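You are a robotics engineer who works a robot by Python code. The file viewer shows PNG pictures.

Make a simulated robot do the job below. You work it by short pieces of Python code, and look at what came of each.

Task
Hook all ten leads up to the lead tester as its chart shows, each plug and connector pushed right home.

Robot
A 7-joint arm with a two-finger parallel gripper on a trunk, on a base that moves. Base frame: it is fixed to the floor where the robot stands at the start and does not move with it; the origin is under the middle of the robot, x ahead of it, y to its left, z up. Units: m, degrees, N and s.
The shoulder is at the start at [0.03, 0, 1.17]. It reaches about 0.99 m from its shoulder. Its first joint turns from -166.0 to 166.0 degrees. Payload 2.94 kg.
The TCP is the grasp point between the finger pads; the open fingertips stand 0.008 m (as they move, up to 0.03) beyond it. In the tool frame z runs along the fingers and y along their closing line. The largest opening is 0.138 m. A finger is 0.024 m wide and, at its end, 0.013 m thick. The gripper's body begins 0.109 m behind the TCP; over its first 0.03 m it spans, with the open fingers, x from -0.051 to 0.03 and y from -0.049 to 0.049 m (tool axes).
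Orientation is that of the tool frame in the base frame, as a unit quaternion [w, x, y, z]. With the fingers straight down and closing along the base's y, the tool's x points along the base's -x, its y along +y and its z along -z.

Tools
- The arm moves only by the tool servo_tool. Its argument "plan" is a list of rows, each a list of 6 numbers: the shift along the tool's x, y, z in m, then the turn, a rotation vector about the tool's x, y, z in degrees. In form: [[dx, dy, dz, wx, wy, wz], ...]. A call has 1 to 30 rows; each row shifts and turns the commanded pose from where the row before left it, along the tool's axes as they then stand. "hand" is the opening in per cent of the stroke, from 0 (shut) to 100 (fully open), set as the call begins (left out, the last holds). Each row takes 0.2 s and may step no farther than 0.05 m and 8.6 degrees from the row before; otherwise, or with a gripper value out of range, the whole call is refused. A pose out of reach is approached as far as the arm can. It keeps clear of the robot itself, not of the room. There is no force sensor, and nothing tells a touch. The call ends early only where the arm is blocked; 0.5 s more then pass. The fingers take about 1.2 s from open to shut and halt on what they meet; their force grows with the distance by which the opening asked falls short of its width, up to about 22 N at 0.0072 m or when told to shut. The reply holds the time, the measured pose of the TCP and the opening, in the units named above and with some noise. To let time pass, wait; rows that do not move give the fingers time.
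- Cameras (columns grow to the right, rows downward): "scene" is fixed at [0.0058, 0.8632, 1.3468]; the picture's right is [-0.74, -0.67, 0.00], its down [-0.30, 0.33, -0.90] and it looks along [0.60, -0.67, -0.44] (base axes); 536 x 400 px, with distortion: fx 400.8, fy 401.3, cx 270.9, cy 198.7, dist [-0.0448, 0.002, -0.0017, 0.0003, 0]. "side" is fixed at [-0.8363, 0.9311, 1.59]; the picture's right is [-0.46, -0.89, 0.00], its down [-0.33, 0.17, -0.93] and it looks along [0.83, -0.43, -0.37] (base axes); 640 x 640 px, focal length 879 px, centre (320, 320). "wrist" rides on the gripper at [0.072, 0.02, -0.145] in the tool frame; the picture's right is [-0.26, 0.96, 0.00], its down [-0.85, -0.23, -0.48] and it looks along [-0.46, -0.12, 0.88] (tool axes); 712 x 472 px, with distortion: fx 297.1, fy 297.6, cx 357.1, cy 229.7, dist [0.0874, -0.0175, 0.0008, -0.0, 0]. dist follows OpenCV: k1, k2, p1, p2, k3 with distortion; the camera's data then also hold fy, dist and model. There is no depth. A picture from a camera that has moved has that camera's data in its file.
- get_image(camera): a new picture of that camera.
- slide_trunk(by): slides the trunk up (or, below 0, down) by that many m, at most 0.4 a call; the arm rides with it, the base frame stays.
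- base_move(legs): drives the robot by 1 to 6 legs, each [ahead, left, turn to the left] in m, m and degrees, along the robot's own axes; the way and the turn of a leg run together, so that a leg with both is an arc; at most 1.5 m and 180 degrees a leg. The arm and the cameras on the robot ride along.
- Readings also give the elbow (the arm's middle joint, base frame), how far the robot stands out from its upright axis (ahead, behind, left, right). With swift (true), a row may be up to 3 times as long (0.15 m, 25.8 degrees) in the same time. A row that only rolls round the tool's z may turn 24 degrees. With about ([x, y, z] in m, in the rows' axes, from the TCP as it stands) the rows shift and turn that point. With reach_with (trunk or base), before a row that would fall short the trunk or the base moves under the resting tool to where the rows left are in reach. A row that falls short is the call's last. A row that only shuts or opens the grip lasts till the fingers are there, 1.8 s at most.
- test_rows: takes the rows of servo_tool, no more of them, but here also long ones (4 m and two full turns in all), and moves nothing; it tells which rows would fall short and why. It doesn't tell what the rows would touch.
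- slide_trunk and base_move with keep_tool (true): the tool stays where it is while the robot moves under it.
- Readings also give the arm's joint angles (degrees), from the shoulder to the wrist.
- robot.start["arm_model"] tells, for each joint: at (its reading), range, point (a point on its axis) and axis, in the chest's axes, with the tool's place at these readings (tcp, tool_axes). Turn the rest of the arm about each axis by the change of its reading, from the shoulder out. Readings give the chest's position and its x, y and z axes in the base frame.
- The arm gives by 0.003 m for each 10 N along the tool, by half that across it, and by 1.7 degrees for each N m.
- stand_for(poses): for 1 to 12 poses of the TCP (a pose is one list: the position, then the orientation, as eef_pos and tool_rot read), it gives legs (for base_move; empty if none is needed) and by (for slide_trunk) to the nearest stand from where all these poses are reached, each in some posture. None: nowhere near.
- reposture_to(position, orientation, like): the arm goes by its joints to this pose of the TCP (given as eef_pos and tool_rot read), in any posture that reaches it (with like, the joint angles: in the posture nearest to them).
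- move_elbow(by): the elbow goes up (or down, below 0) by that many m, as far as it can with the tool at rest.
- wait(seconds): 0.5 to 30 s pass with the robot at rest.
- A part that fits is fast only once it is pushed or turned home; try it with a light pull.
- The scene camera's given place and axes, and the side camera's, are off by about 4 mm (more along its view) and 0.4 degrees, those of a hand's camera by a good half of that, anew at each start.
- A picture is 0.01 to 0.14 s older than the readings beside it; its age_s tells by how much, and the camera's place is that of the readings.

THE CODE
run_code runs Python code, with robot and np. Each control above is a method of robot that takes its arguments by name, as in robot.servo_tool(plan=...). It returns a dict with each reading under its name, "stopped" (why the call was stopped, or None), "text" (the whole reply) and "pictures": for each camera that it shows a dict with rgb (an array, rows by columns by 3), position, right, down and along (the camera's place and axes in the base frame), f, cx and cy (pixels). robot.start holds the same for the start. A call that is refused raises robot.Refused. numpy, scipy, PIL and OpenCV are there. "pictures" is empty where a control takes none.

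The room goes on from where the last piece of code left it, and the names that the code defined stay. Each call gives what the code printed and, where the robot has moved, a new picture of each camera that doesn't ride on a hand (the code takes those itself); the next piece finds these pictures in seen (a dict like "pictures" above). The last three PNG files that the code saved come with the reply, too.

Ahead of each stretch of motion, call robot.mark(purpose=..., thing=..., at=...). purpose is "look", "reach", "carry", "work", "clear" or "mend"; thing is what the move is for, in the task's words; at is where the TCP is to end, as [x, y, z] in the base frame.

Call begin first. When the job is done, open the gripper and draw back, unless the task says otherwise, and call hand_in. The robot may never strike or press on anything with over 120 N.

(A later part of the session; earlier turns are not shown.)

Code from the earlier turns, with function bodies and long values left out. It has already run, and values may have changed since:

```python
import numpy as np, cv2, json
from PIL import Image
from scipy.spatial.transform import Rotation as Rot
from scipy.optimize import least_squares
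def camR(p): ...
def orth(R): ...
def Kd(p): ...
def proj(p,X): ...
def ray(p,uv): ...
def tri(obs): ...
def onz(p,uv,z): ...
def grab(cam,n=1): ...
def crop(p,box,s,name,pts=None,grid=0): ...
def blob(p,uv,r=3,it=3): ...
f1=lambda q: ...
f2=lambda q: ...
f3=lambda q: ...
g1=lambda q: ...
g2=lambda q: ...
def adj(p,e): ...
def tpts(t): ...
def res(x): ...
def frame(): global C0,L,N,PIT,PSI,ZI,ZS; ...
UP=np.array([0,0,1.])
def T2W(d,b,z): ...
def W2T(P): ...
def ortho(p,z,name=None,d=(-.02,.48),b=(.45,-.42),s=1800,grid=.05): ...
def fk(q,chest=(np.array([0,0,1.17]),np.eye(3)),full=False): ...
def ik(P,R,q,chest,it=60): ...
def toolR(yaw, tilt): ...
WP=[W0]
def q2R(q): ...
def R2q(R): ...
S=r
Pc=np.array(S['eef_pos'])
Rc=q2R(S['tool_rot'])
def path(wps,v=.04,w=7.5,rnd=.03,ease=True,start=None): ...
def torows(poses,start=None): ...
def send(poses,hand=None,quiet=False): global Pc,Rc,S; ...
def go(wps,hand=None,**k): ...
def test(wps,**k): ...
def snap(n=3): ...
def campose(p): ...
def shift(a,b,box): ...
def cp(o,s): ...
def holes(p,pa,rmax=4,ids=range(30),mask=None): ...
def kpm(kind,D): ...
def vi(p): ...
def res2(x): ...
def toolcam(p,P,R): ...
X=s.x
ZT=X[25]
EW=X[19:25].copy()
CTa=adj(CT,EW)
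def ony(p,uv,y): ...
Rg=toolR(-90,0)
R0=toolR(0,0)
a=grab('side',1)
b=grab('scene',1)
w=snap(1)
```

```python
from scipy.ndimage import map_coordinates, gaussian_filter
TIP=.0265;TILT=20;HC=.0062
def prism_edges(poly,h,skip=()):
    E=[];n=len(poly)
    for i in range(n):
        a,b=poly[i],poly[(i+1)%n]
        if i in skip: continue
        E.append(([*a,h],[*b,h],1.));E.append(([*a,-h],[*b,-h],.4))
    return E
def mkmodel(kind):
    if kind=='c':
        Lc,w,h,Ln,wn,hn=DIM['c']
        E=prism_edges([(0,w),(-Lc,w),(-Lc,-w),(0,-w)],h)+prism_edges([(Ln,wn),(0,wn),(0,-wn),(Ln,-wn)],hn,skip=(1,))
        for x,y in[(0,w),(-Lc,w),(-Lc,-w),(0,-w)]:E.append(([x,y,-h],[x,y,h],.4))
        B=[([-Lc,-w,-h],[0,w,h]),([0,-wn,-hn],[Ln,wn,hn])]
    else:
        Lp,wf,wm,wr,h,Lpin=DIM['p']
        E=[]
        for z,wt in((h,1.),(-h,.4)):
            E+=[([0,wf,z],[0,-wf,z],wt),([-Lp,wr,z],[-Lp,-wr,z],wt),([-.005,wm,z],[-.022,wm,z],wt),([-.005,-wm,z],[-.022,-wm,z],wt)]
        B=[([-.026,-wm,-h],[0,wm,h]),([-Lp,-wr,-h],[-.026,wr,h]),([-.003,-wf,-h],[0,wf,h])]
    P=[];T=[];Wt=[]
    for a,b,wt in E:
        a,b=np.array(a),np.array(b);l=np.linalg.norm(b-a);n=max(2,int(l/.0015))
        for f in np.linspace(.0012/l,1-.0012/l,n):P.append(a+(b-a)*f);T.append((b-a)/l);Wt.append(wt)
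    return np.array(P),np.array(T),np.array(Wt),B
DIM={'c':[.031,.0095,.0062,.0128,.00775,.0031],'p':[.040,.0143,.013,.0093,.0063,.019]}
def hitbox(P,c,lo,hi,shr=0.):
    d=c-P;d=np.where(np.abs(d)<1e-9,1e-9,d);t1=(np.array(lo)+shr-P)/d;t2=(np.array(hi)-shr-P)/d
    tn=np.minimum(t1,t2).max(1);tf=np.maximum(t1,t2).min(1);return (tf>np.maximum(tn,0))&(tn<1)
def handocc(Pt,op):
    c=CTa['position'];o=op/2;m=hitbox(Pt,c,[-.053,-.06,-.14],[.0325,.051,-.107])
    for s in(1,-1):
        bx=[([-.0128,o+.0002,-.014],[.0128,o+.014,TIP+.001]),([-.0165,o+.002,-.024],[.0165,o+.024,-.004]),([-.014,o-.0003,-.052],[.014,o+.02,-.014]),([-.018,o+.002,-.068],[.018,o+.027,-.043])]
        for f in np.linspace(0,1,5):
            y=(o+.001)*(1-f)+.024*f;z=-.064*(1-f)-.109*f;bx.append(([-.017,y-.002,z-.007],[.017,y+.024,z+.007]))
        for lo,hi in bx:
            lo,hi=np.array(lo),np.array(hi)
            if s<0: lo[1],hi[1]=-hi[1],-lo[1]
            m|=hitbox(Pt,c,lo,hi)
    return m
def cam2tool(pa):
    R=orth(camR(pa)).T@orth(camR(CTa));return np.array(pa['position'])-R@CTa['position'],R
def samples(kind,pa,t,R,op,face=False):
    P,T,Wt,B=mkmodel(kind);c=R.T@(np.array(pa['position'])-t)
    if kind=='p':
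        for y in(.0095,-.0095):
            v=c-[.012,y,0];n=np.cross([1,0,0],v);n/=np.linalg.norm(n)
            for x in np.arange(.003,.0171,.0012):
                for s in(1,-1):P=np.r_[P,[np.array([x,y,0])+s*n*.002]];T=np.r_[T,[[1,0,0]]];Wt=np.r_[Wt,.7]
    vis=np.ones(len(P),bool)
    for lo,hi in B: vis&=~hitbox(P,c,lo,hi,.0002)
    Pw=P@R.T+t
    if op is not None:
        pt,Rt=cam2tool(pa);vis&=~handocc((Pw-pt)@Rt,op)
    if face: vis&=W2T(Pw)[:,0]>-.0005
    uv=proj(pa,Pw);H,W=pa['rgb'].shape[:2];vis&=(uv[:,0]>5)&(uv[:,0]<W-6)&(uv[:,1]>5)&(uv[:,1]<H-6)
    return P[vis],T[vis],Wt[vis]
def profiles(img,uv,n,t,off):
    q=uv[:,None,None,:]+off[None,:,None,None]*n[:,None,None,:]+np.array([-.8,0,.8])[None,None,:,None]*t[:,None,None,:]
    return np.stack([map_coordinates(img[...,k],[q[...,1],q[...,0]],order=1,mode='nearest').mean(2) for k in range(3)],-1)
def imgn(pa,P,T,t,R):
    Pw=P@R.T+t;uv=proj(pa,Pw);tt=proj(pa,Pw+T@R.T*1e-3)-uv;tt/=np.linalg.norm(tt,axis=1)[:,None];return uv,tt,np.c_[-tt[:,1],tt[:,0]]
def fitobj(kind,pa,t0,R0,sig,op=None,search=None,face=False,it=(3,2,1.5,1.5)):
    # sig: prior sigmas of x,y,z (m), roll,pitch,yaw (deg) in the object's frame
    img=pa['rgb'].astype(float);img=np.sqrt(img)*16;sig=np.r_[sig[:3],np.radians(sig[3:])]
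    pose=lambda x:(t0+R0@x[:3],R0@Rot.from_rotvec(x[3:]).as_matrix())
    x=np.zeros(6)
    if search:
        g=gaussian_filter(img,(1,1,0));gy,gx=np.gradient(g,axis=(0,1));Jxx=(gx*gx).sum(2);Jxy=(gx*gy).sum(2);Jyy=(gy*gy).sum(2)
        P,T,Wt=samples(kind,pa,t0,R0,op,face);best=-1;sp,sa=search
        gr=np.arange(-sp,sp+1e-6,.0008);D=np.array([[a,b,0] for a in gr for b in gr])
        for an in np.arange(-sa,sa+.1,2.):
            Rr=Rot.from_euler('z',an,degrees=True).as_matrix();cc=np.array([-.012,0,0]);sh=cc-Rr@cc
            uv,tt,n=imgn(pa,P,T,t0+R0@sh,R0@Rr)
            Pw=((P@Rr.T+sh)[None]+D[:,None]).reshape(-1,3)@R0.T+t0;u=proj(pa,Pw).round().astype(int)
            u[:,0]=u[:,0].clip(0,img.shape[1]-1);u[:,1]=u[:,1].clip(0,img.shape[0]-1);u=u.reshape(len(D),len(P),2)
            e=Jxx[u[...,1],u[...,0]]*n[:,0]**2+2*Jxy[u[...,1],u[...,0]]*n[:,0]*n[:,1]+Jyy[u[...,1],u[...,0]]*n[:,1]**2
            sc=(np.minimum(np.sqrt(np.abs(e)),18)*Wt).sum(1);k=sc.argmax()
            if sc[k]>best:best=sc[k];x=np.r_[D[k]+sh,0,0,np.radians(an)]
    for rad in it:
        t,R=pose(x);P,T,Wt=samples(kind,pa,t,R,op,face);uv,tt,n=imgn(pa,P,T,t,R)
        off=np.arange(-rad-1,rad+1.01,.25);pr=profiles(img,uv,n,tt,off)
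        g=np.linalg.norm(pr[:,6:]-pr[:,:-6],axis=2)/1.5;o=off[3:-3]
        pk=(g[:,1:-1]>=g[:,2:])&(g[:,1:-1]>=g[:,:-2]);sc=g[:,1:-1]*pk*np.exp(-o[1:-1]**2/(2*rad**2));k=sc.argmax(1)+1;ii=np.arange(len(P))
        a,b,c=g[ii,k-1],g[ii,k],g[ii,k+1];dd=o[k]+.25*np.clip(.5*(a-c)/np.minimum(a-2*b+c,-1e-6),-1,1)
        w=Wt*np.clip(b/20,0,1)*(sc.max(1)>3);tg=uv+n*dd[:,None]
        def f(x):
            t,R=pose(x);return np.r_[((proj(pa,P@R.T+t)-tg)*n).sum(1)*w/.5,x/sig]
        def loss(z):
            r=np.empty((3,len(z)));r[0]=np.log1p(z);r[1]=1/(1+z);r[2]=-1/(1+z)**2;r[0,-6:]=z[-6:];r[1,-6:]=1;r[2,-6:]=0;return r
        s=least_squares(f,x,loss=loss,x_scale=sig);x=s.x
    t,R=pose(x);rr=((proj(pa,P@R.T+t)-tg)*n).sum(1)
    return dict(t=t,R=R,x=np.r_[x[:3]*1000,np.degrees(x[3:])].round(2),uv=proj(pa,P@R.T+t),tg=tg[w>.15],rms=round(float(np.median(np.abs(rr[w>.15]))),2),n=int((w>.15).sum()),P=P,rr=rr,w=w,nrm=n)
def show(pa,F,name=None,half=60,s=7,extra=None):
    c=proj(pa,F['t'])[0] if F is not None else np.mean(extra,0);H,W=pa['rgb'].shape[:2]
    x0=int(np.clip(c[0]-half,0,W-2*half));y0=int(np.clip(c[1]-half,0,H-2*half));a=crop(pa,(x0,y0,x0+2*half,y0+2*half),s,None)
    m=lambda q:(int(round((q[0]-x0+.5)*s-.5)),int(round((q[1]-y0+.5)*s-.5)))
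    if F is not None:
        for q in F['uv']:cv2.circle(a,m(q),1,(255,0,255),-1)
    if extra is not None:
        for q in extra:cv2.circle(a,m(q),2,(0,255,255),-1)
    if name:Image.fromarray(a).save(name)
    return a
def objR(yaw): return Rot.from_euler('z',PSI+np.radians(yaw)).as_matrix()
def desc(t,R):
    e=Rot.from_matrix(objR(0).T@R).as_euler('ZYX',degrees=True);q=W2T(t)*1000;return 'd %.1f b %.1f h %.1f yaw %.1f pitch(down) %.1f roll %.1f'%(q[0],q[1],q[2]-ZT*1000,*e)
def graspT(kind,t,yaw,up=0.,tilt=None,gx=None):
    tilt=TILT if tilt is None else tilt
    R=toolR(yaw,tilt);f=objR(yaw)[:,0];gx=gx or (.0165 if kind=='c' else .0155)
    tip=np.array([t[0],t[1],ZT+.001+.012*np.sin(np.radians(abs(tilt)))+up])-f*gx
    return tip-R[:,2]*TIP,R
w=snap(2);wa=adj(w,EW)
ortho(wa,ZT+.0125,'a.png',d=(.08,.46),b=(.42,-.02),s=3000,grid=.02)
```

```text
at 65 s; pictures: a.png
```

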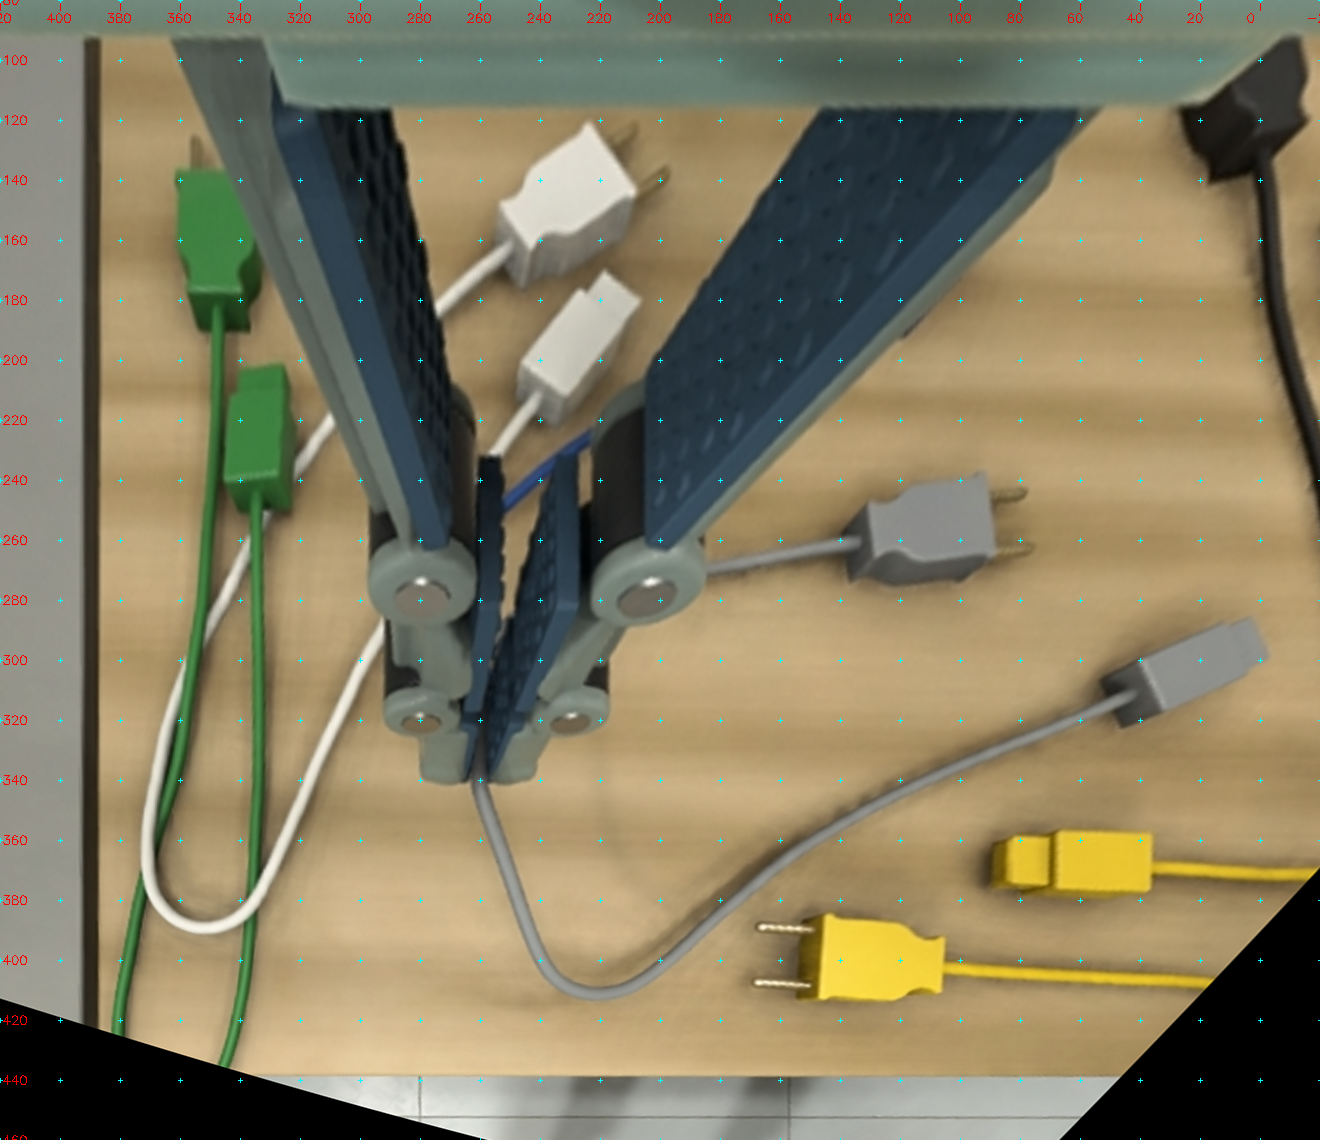

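```python
def ontable(kind,pa,d,b,yaw,op=None,search=(.005,10),free=False):
    sig=[.005,.005,.0002,.3,.3,8] if not free else [.005,.005,.002,8,6,8]
    return fitobj(kind,pa,T2W(d,b,ZT+HC),objR(yaw),sig,op,search)
ims=[]
for k,d,b,y in[('c',.296,.009,-68),('c',.367,.068,90),('p',.399,.146,89),('p',.253,.090,-82),('c',.183,.219,-40),('p',.132,.216,-48)]:
    F=ontable(k,wa,d,b,y,S['opening']);print(k,desc(F['t'],F['R']),F['rms'],F['n']);ims.append(show(wa,F,half=50,s=5))
    if len(ims)==1: Fg=F
Image.fromarray(np.vstack([np.hstack(ims[:3]),np.hstack(ims[3:])])).save('a.png')
```

```text
c d 296.2 b 7.7 h 6.2 yaw -66.6 pitch(down) -0.3 roll -0.0 0.26 118
c d 366.2 b 68.4 h 6.3 yaw 87.7 pitch(down) 0.7 roll -0.3 0.37 147
p d 399.0 b 146.3 h 6.3 yaw 87.0 pitch(down) 0.7 roll -0.1 0.4 122
p d 251.2 b 89.8 h 6.3 yaw -82.5 pitch(down) -0.5 roll -0.1 0.21 111
numpy/_core/fromnumeric.py:3860: RuntimeWarning: Mean of empty slice.
  return _methods._mean(a, axis=axis, dtype=dtype,
numpy/_core/_methods.py:144: RuntimeWarning: invalid value encountered in scalar divide
  ret = ret.dtype.type(ret / rcount)
c d 183.0 b 219.0 h 6.2 yaw -40.0 pitch(down) 0.0 roll 0.0 nan 0
p d 132.0 b 216.0 h 6.2 yaw -48.0 pitch(down) 0.0 roll 0.0 nan 0
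at 65 s; pictures: a.png
```

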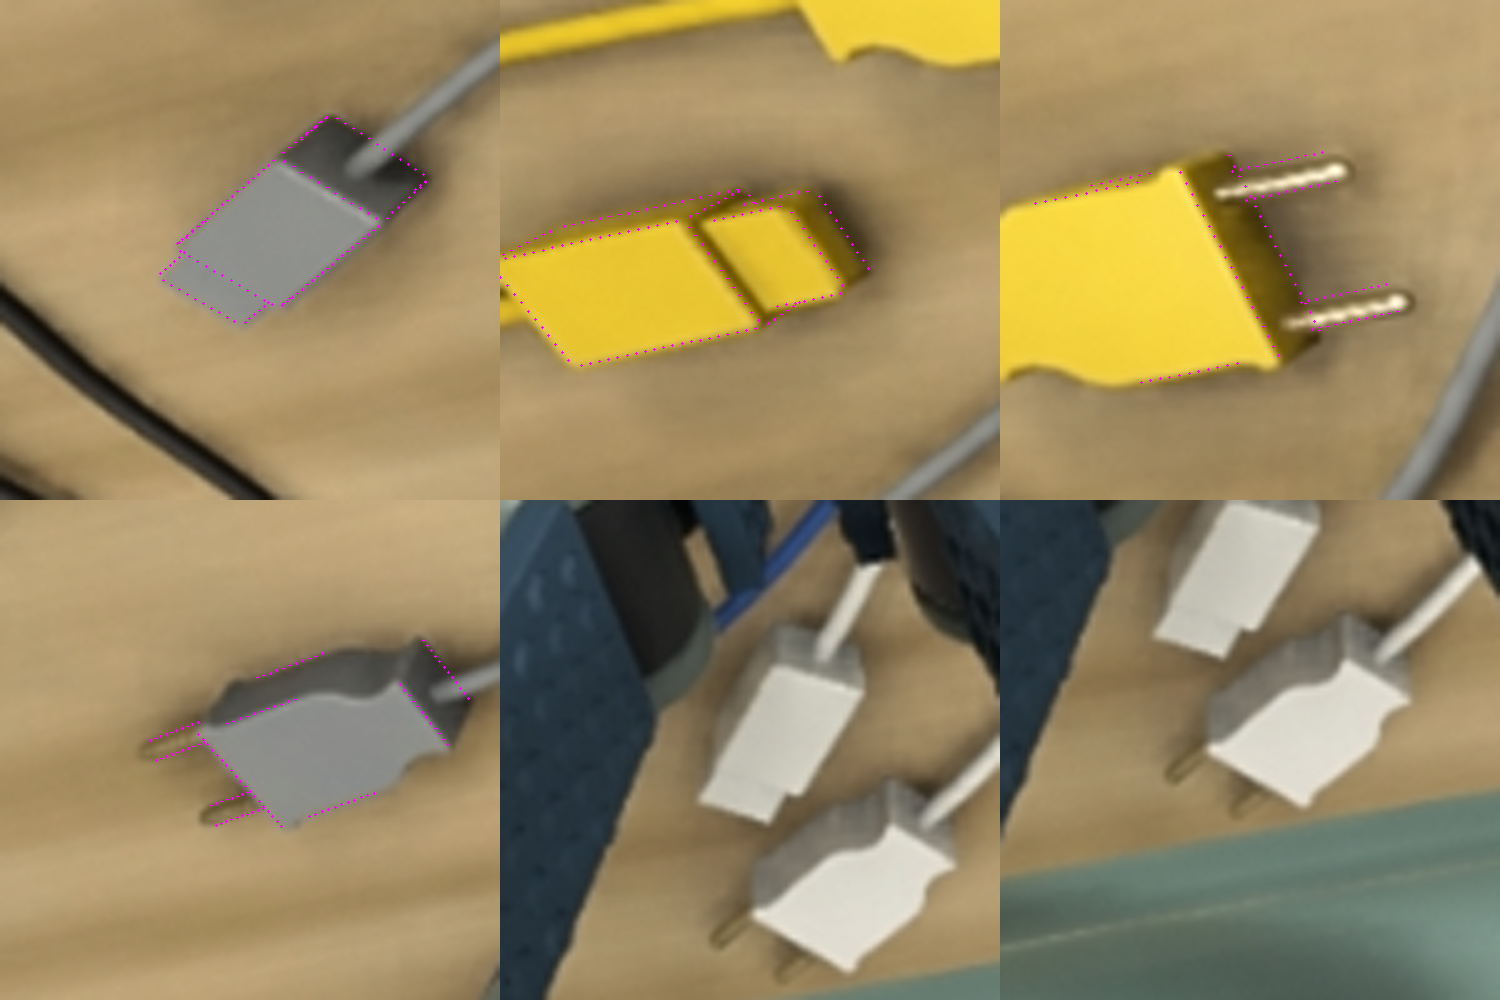

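```python
def yawof(R): return float(Rot.from_matrix(objR(0).T@R).as_euler('ZYX',degrees=True)[0])
def settle(n=2,hand=None): return send([(Pc,Rc)]*n,hand,quiet=True)
def mark(p,th,P): robot.mark(purpose=p,thing=th,at=np.round(P,3).tolist())
mark('clear','grey lead',T2W(.345,.27,.90))
go([(T2W(.345,.275,.835),R0)],v=.025)
send([(Pc,Rc)],hand=23)
G,RG=graspT('c',Fg['t'],yawof(Fg['R']))
mark('reach','grey connector',G)
go([(T2W(.345,.26,.89),R0),(G+UP*.075+L*.03,RG),(G+UP*.04,RG)])
settle(1)
w=snap(2);wa=adj(w,EW)
q=W2T(Fg['t']);F=ontable('c',wa,q[0],q[1],yawof(Fg['R']),S['opening']);print(desc(F['t'],F['R']),F['rms'],F['n'])
show(wa,F,'b.png');crop(w,(0,0,712,472),2,'a.png')
```

```text
t 66.1 at dbz [345. 275. 835.] err dbz [ 0.4 -1.8 -0.4] rot [ 0.02 -0.11  0.06] open 0.0032 q [-42.7, 45.9, -8.8, 106.2, 13.0, 28.7, 24.9] 
t 66.8 at dbz [345. 275. 835.] err dbz [ 0.4 -1.8 -0.4] rot [ 0.15 -0.21 -0.06] open 0.0311 q [-42.6, 45.8, -8.8, 106.3, 13.0, 28.6, 24.8] 
t 69.9 at dbz [306.4  31.2 852. ] err dbz [-0.2 -0.2 -1.1] rot [-0.1   0.28 -0.03] open 0.0311 q [-48.8, 47.6, -37.4, 120.1, 20.9, 19.6, 68.3] 
d 296.5 b 10.9 h 6.2 yaw -67.6 pitch(down) -0.3 roll -0.1 0.25 145
at 70 s; pictures: scene, side, b.png, a.png
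```

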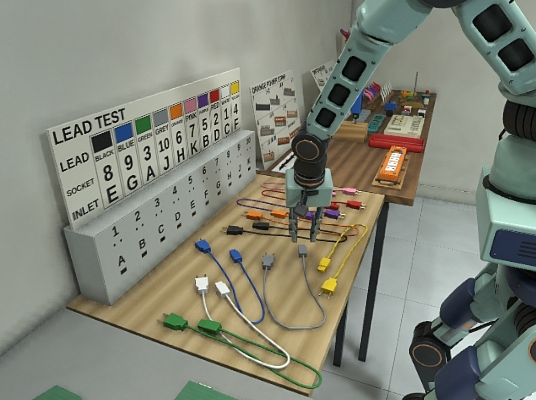

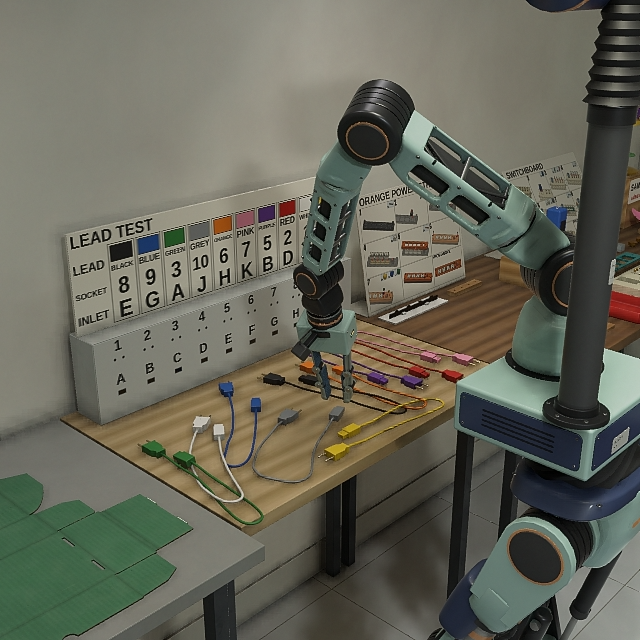

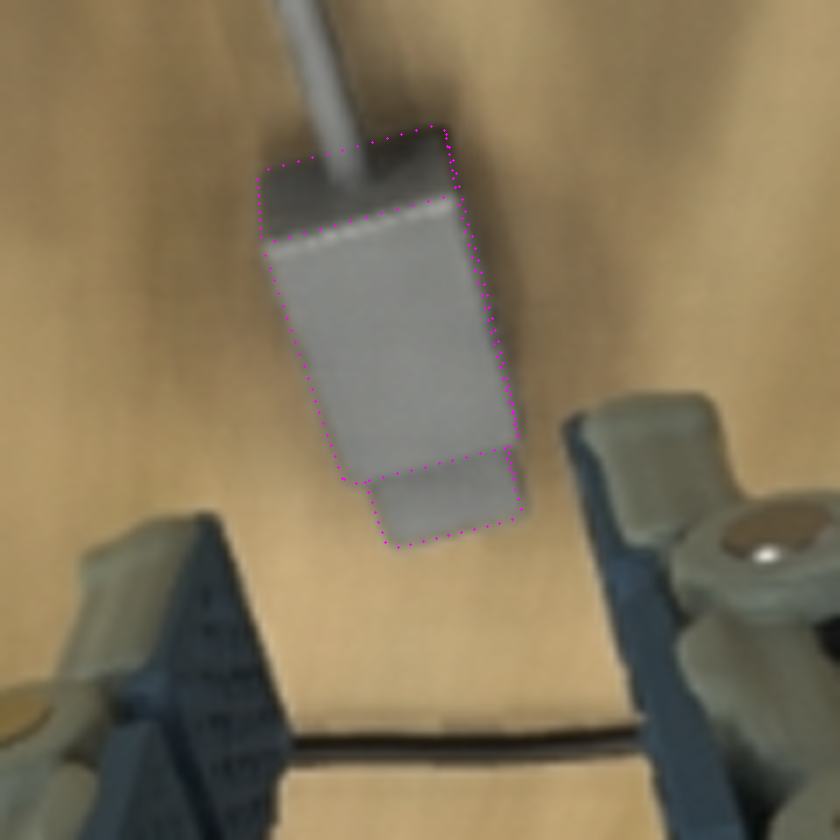

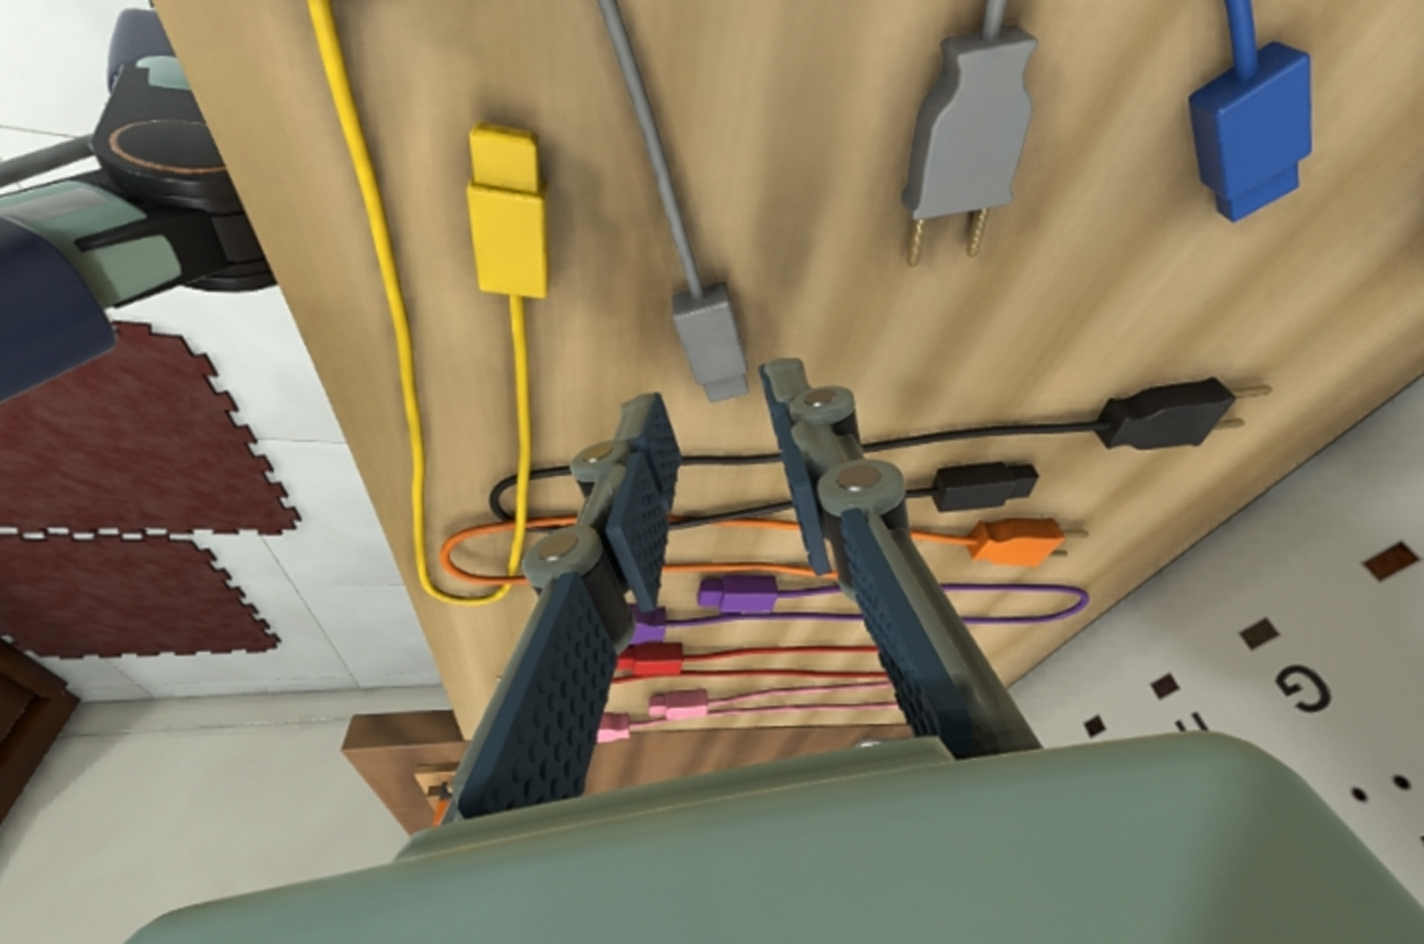

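```python
def grip(kind,F,name,up=0.,tilt=None,gx=None,yaw=None):
    global HELD
    yaw=yawof(F['R']) if yaw is None else yaw
    G,RG=graspT(kind,F['t'],yaw,up,tilt,gx)
    mark('reach',name,G)
    go([(G+UP*.015,RG),(G,RG)],v=.02,rnd=.005)
    send([(Pc,Rc)],hand=0)
    w=snap(2);wa=adj(w,EW);pt,Rt=cam2tool(wa)
    F2=fitobj(kind,wa,F['t'],F['R'],[.003,.002,.0003,1,1,3],S['opening'],(.003,4))
    HELD=dict(kind=kind,name=name,t=Rt.T@(F2['t']-pt),R=Rt.T@F2['R'],op=S['opening'],tilt=TILT if tilt is None else tilt)
    print('gripped',desc(F2['t'],F2['R']),F2['rms'],F2['n'],inhand(HELD))
    return wa,F2
def inhand(H):
    Rn=toolR(0,H['tilt']);M=objR(0).T@Rn
    p=M@(H['t']-[0,0,TIP])*1000;e=Rot.from_matrix(M@H['R']).as_euler('ZYX',degrees=True)
    return 'in hand: fwd %.2f left %.2f up %.2f yaw %.1f pitch(down) %.1f roll %.1f'%(*p,*e)
wa,F2=grip('c',F,'grey connector')
show(wa,F2,'b.png',half=70,s=8)
```

```text
t 71.2 at dbz [306.3  34.6 812. ] err dbz [0.2 2.1 0.1] rot [0.04 0.02 0.16] open 0.0311 q [-46.9, 52.9, -33.7, 118.3, 23.5, 16.0, 69.4] 
t 72.2 at dbz [306.3  34.6 812. ] err dbz [ 0.6  1.9 -0.2] rot [-0.04  0.06  0.04] open 0.0197 q [-46.8, 52.8, -33.6, 118.4, 23.5, 15.9, 69.3] 
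gripped d 298.3 b 10.8 h 6.2 yaw -67.9 pitch(down) -0.7 roll -0.6 0.15 72 in hand: fwd 17.58 left 0.14 up 2.10 yaw -0.5 pitch(down) -0.9 roll -0.6
at 72 s; pictures: scene, side, b.png
```

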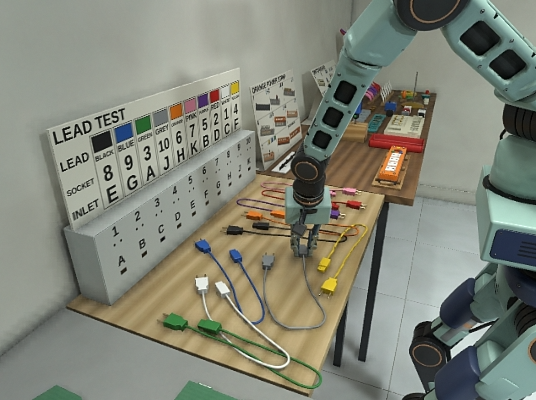

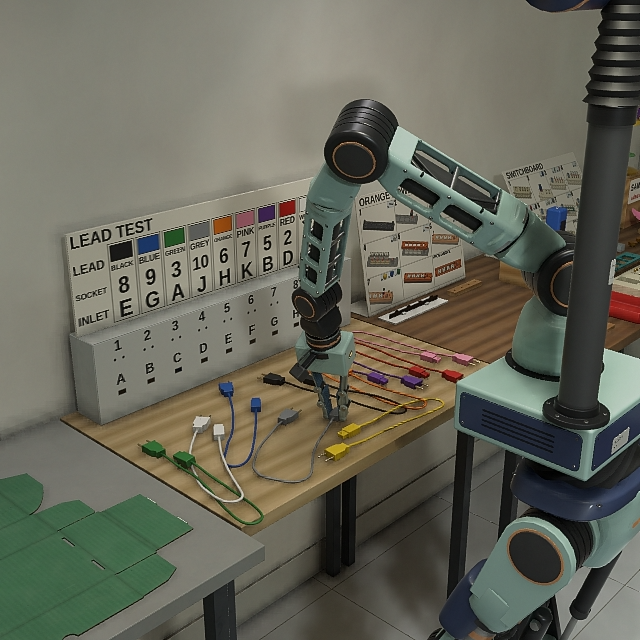

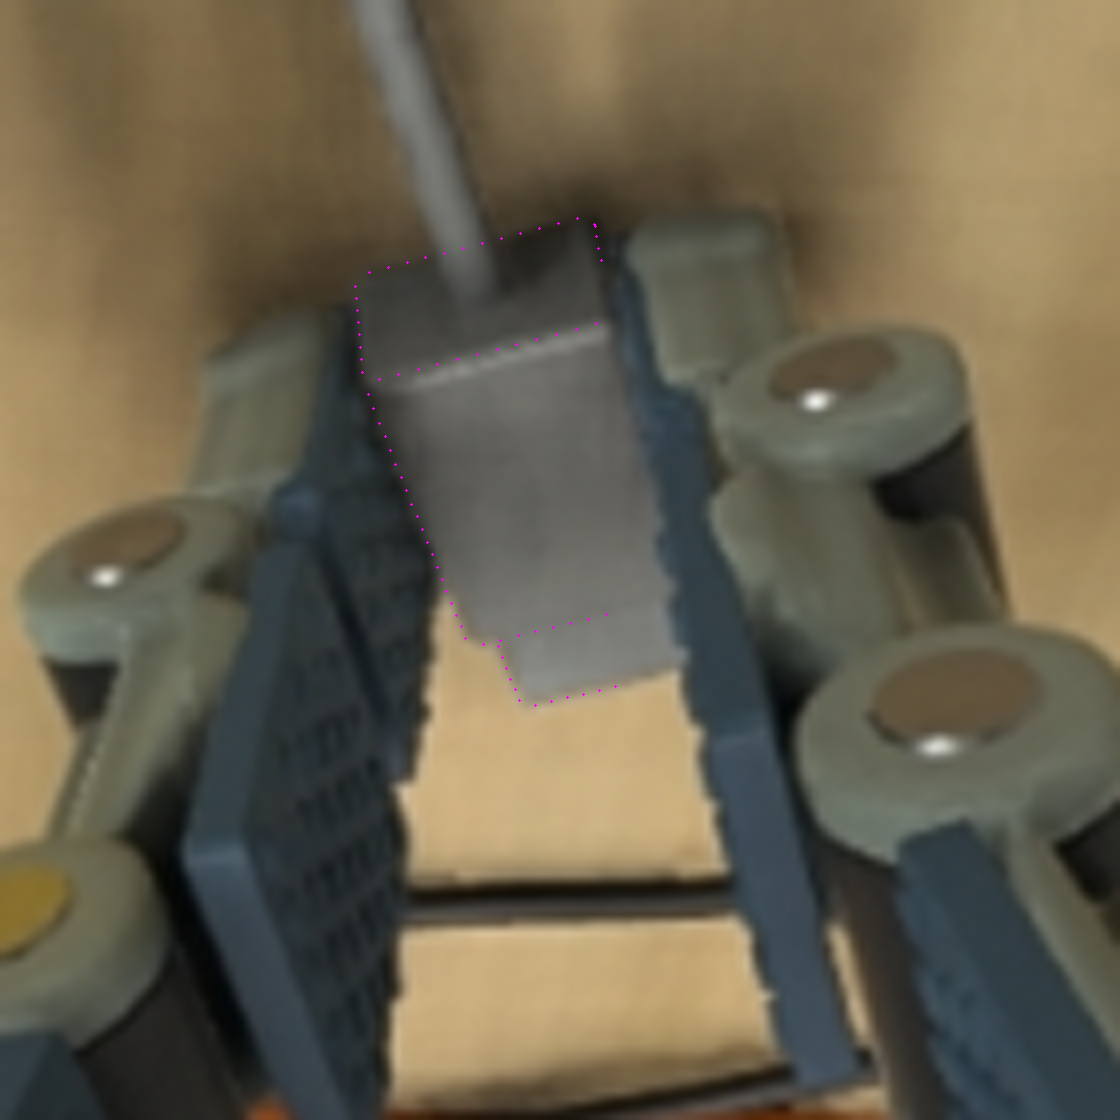

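```python
COL={c:i for i,c in enumerate('ABCDEFGHJK')}
def target(kind,k):
    return T2W(0,(4.5-k)*PIT,ZI if kind=='c' else ZS)
def toolfor(t,Ro=None,H=None):
    H=H or HELD;Ro=objR(0) if Ro is None else Ro
    R=Ro@H['R'].T;return t-R@H['t'],R
def nominal(H):
    H=dict(H);H['R']=toolR(0,H['tilt']).T@objR(0);return H
HELD['R']=nominal(HELD)['R']
tg=target('c',COL['J']);Pp,Rp=toolfor(tg-N*.026)
mark('carry','grey connector',toolfor(tg)[0])
go([(Pc+UP*.06,Rc),(T2W(.2,-.13,.95),toolR(-40,TILT)),(Pp-N*.035+UP*.02,Rp),(Pp,Rp)],v=.035)
settle(2)
w=snap(3);wa=adj(w,EW)
pt,Rt=cam2tool(wa)
crop(wa,(0,0,712,472),2,'a.png',pts=proj(wa,tpts(X)))
F3=fitobj('c',wa,pt+Rt@HELD['t'],Rt@HELD['R'],[.002,.001,.0005,1,3,1],S['opening'])
print(desc(F3['t'],F3['R']),F3['x'],F3['rms'],F3['n'])
show(wa,F3,'b.png',half=70,s=8,extra=proj(wa,[tg+L*a*.008+UP*b*.0035 for a in(1,-1) for b in(1,-1)]))
```

```text
t 75.9 at dbz [  52.6 -238.3  859.2] err dbz [-1.   1.4  0.1] rot [-0.11  0.14  0.09] open 0.0203 q [25.5, 63.3, 7.5, 64.8, 2.0, 33.7, -24.9] 
d 21.7 b -237.4 h 54.9 yaw -1.1 pitch(down) -1.9 roll -0.8 [ 1.79  0.11  0.09 -0.85 -1.84 -1.15] 0.33 55
at 76 s; pictures: scene, side, a.png, b.png
```

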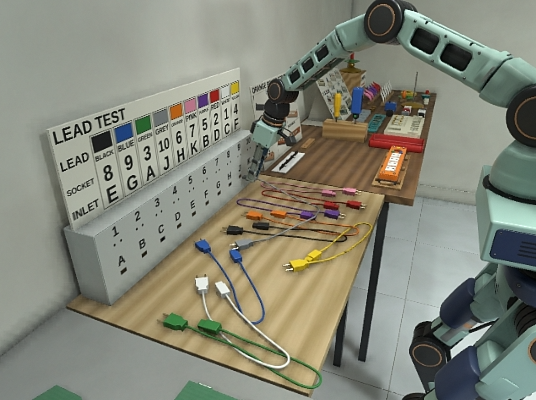

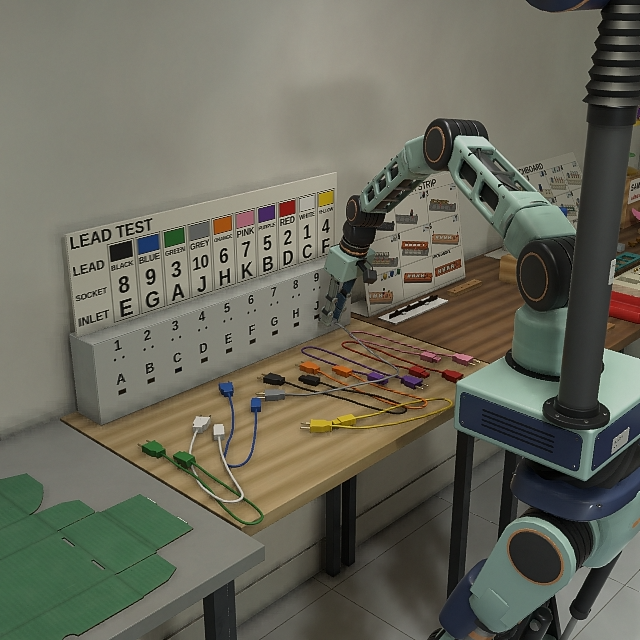

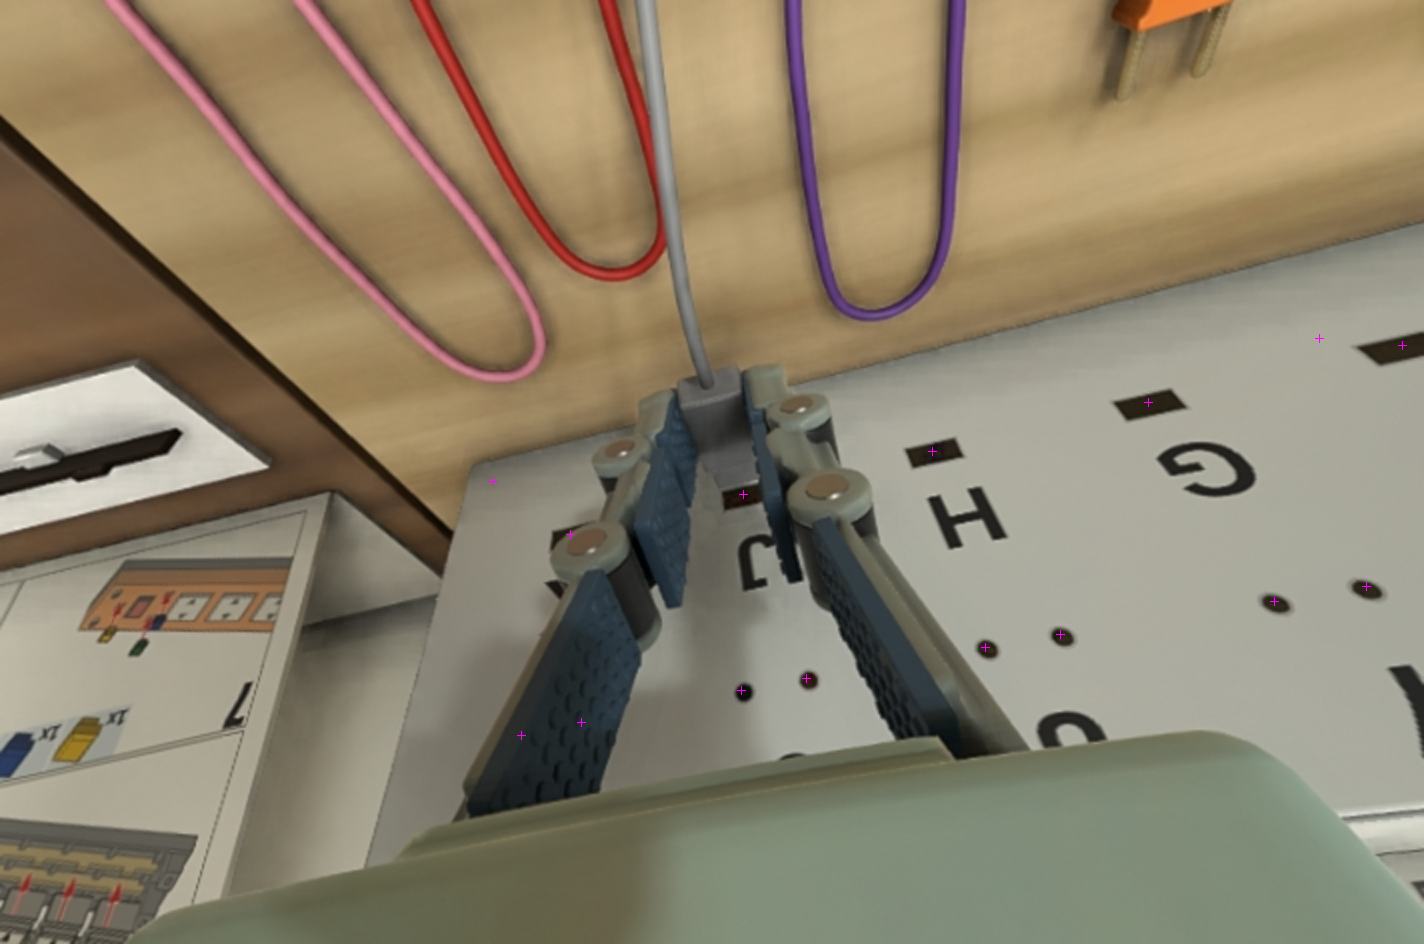

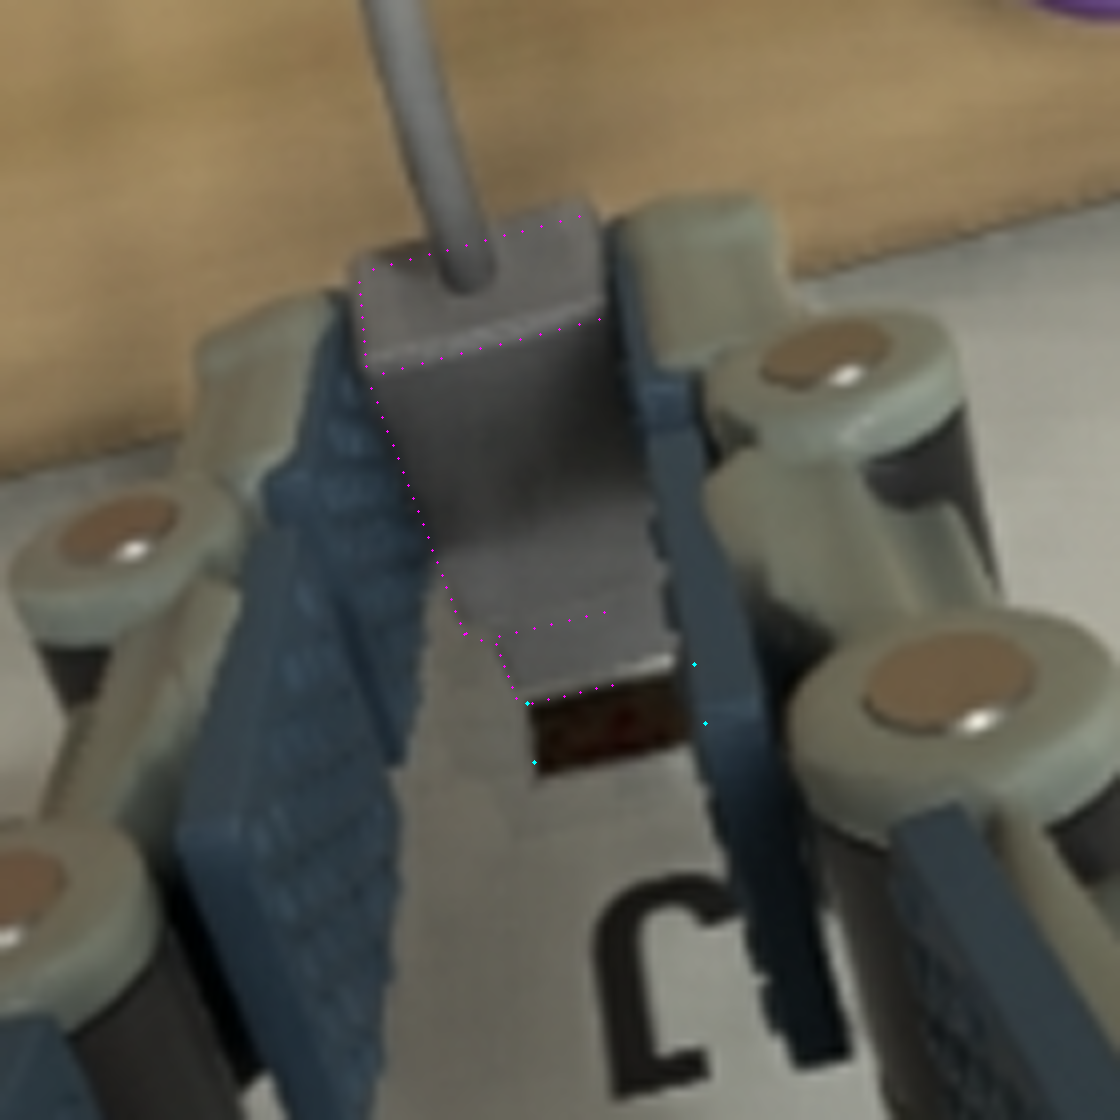

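```python
def facepatch(pa,c,hw,hh,s=6000):
    bb,zz=np.meshgrid(np.arange(hw,-hw,-1/s),np.arange(hh,-hh,-1/s))
    P=c+L*bb.reshape(-1,1)+UP*zz.reshape(-1,1);uv=proj(pa,P).reshape(*bb.shape,2).astype(np.float32)
    H,W=pa['rgb'].shape[:2]
    ok=uv[...,0].min()>0 and uv[...,1].min()>0 and uv[...,0].max()<W-1 and uv[...,1].max()<H-1
    return cv2.remap(pa['rgb'],uv[...,0],uv[...,1],cv2.INTER_CUBIC),bb,zz,ok
def findholes(pa,op=None,verbose=False):
    I=[];UV=[];SZ=[];P=tpts(X);Rc_=orth(camR(pa))
    for i in range(30):
        c=Rc_@(P[i]-pa['position'])
        if c[2]<.02 or np.hypot(c[0],c[1])>1.4*c[2]:continue
        hw,hh=(.0145,.0095) if i<10 else(.0075,.0075)
        im,bb,zz,ok=facepatch(pa,P[i],hw,hh)
        if not ok:continue
        g=im.astype(float).mean(2);bd=np.r_[g[0],g[-1],g[:,0],g[:,-1]];bg=np.median(bd);dk=np.percentile(g,4)
        if dk>.55*bg or bg<50:continue
        m=(g<(bg+dk)/2).astype(np.uint8);n,lab,st,cen=cv2.connectedComponentsWithStats(m)
        if n<2:continue
        k=1+np.argmin(np.linalg.norm(cen[1:]-[g.shape[1]/2,g.shape[0]/2],axis=1));mm=lab==k
        if mm[0].any() or mm[-1].any() or mm[:,0].any() or mm[:,-1].any():continue
        ring=cv2.dilate(mm.astype(np.uint8),np.ones((25,25),np.uint8)).astype(bool)&~cv2.dilate(mm.astype(np.uint8),np.ones((17,17),np.uint8)).astype(bool)
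        rg=im[ring].astype(float)
        if np.percentile(rg.mean(1),3)<.72*np.median(rg.mean(1)) or np.percentile(np.ptp(rg,axis=1),97)>28:continue
        w_,h_=bb[mm].std(),zz[mm].std();f=np.sqrt(12) if i<10 else 4;w_*=f*1000;h_*=f*1000
        if i<10 and not(15.3<w_<19.5 and 6.5<h_<11):continue
        if i>=10 and not(4.3<w_<7 and 4.3<h_<7.5):continue
        I.append(i);UV.append(proj(pa,P[i]+L*bb[mm].mean()+UP*zz[mm].mean())[0]);SZ.append((w_,h_))
        if verbose:print(i,'off',round(bb[mm].mean()*1000,2),round(zz[mm].mean()*1000,2),'size',round(w_,2),round(h_,2))
    return np.array(I,int),np.array(UV)
findholes(wa,verbose=True)
for j,p in enumerate(WP): print(j,findholes(adj(p,EW))[0],p.get('open'))
a=grab('side',3);b=grab('scene',3)
ortho(adj(b,X[7:13]),ZT+.008,'b.png');ortho(adj(a,X[13:19]),ZT+.008,'c.png')
```

```text
6 off -0.44 1.23 size 17.11 9.0
7 off 0.14 1.06 size 17.07 8.95
23 off -0.28 0.73 size 5.15 4.94
24 off 0.15 0.67 size 5.08 5.01
25 off 0.28 0.68 size 5.16 5.1
26 off 0.56 0.63 size 5.15 5.01
27 off 0.6 0.63 size 5.01 4.98
0 [ 7  8  9 18 19] None
1 [ 3  4  5  6  7  8  9 10 11 17 18 19 20 21 22 23 24 25 26 27 28 29] None
2 [ 1  2  3 14 15 16 17] 0.0482
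3 [] 0.0214
4 [] 0.0214
5 [ 1  2  3  4  5  6 20 21 22 23] 0.0032
6 [ 0  1  2  3  4  5 10 11 12 13 14 15 16 17 18 19 20] 0.0032
7 [ 0  1  2  3  4  5  6  7  8 10 11 12 13 14 15 16 17] 0.0032
8 [ 3  4  5  6  7  8  9 24 25 26 27 28] 0.0032
9 [] 0.0032
10 [] 0.0032
11 [ 6  7  8 23] 0.0311
12 [6] 0.0197
13 [ 6  7 23 24 25 26 27] 0.02
at 76 s; pictures: b.png, c.png
```

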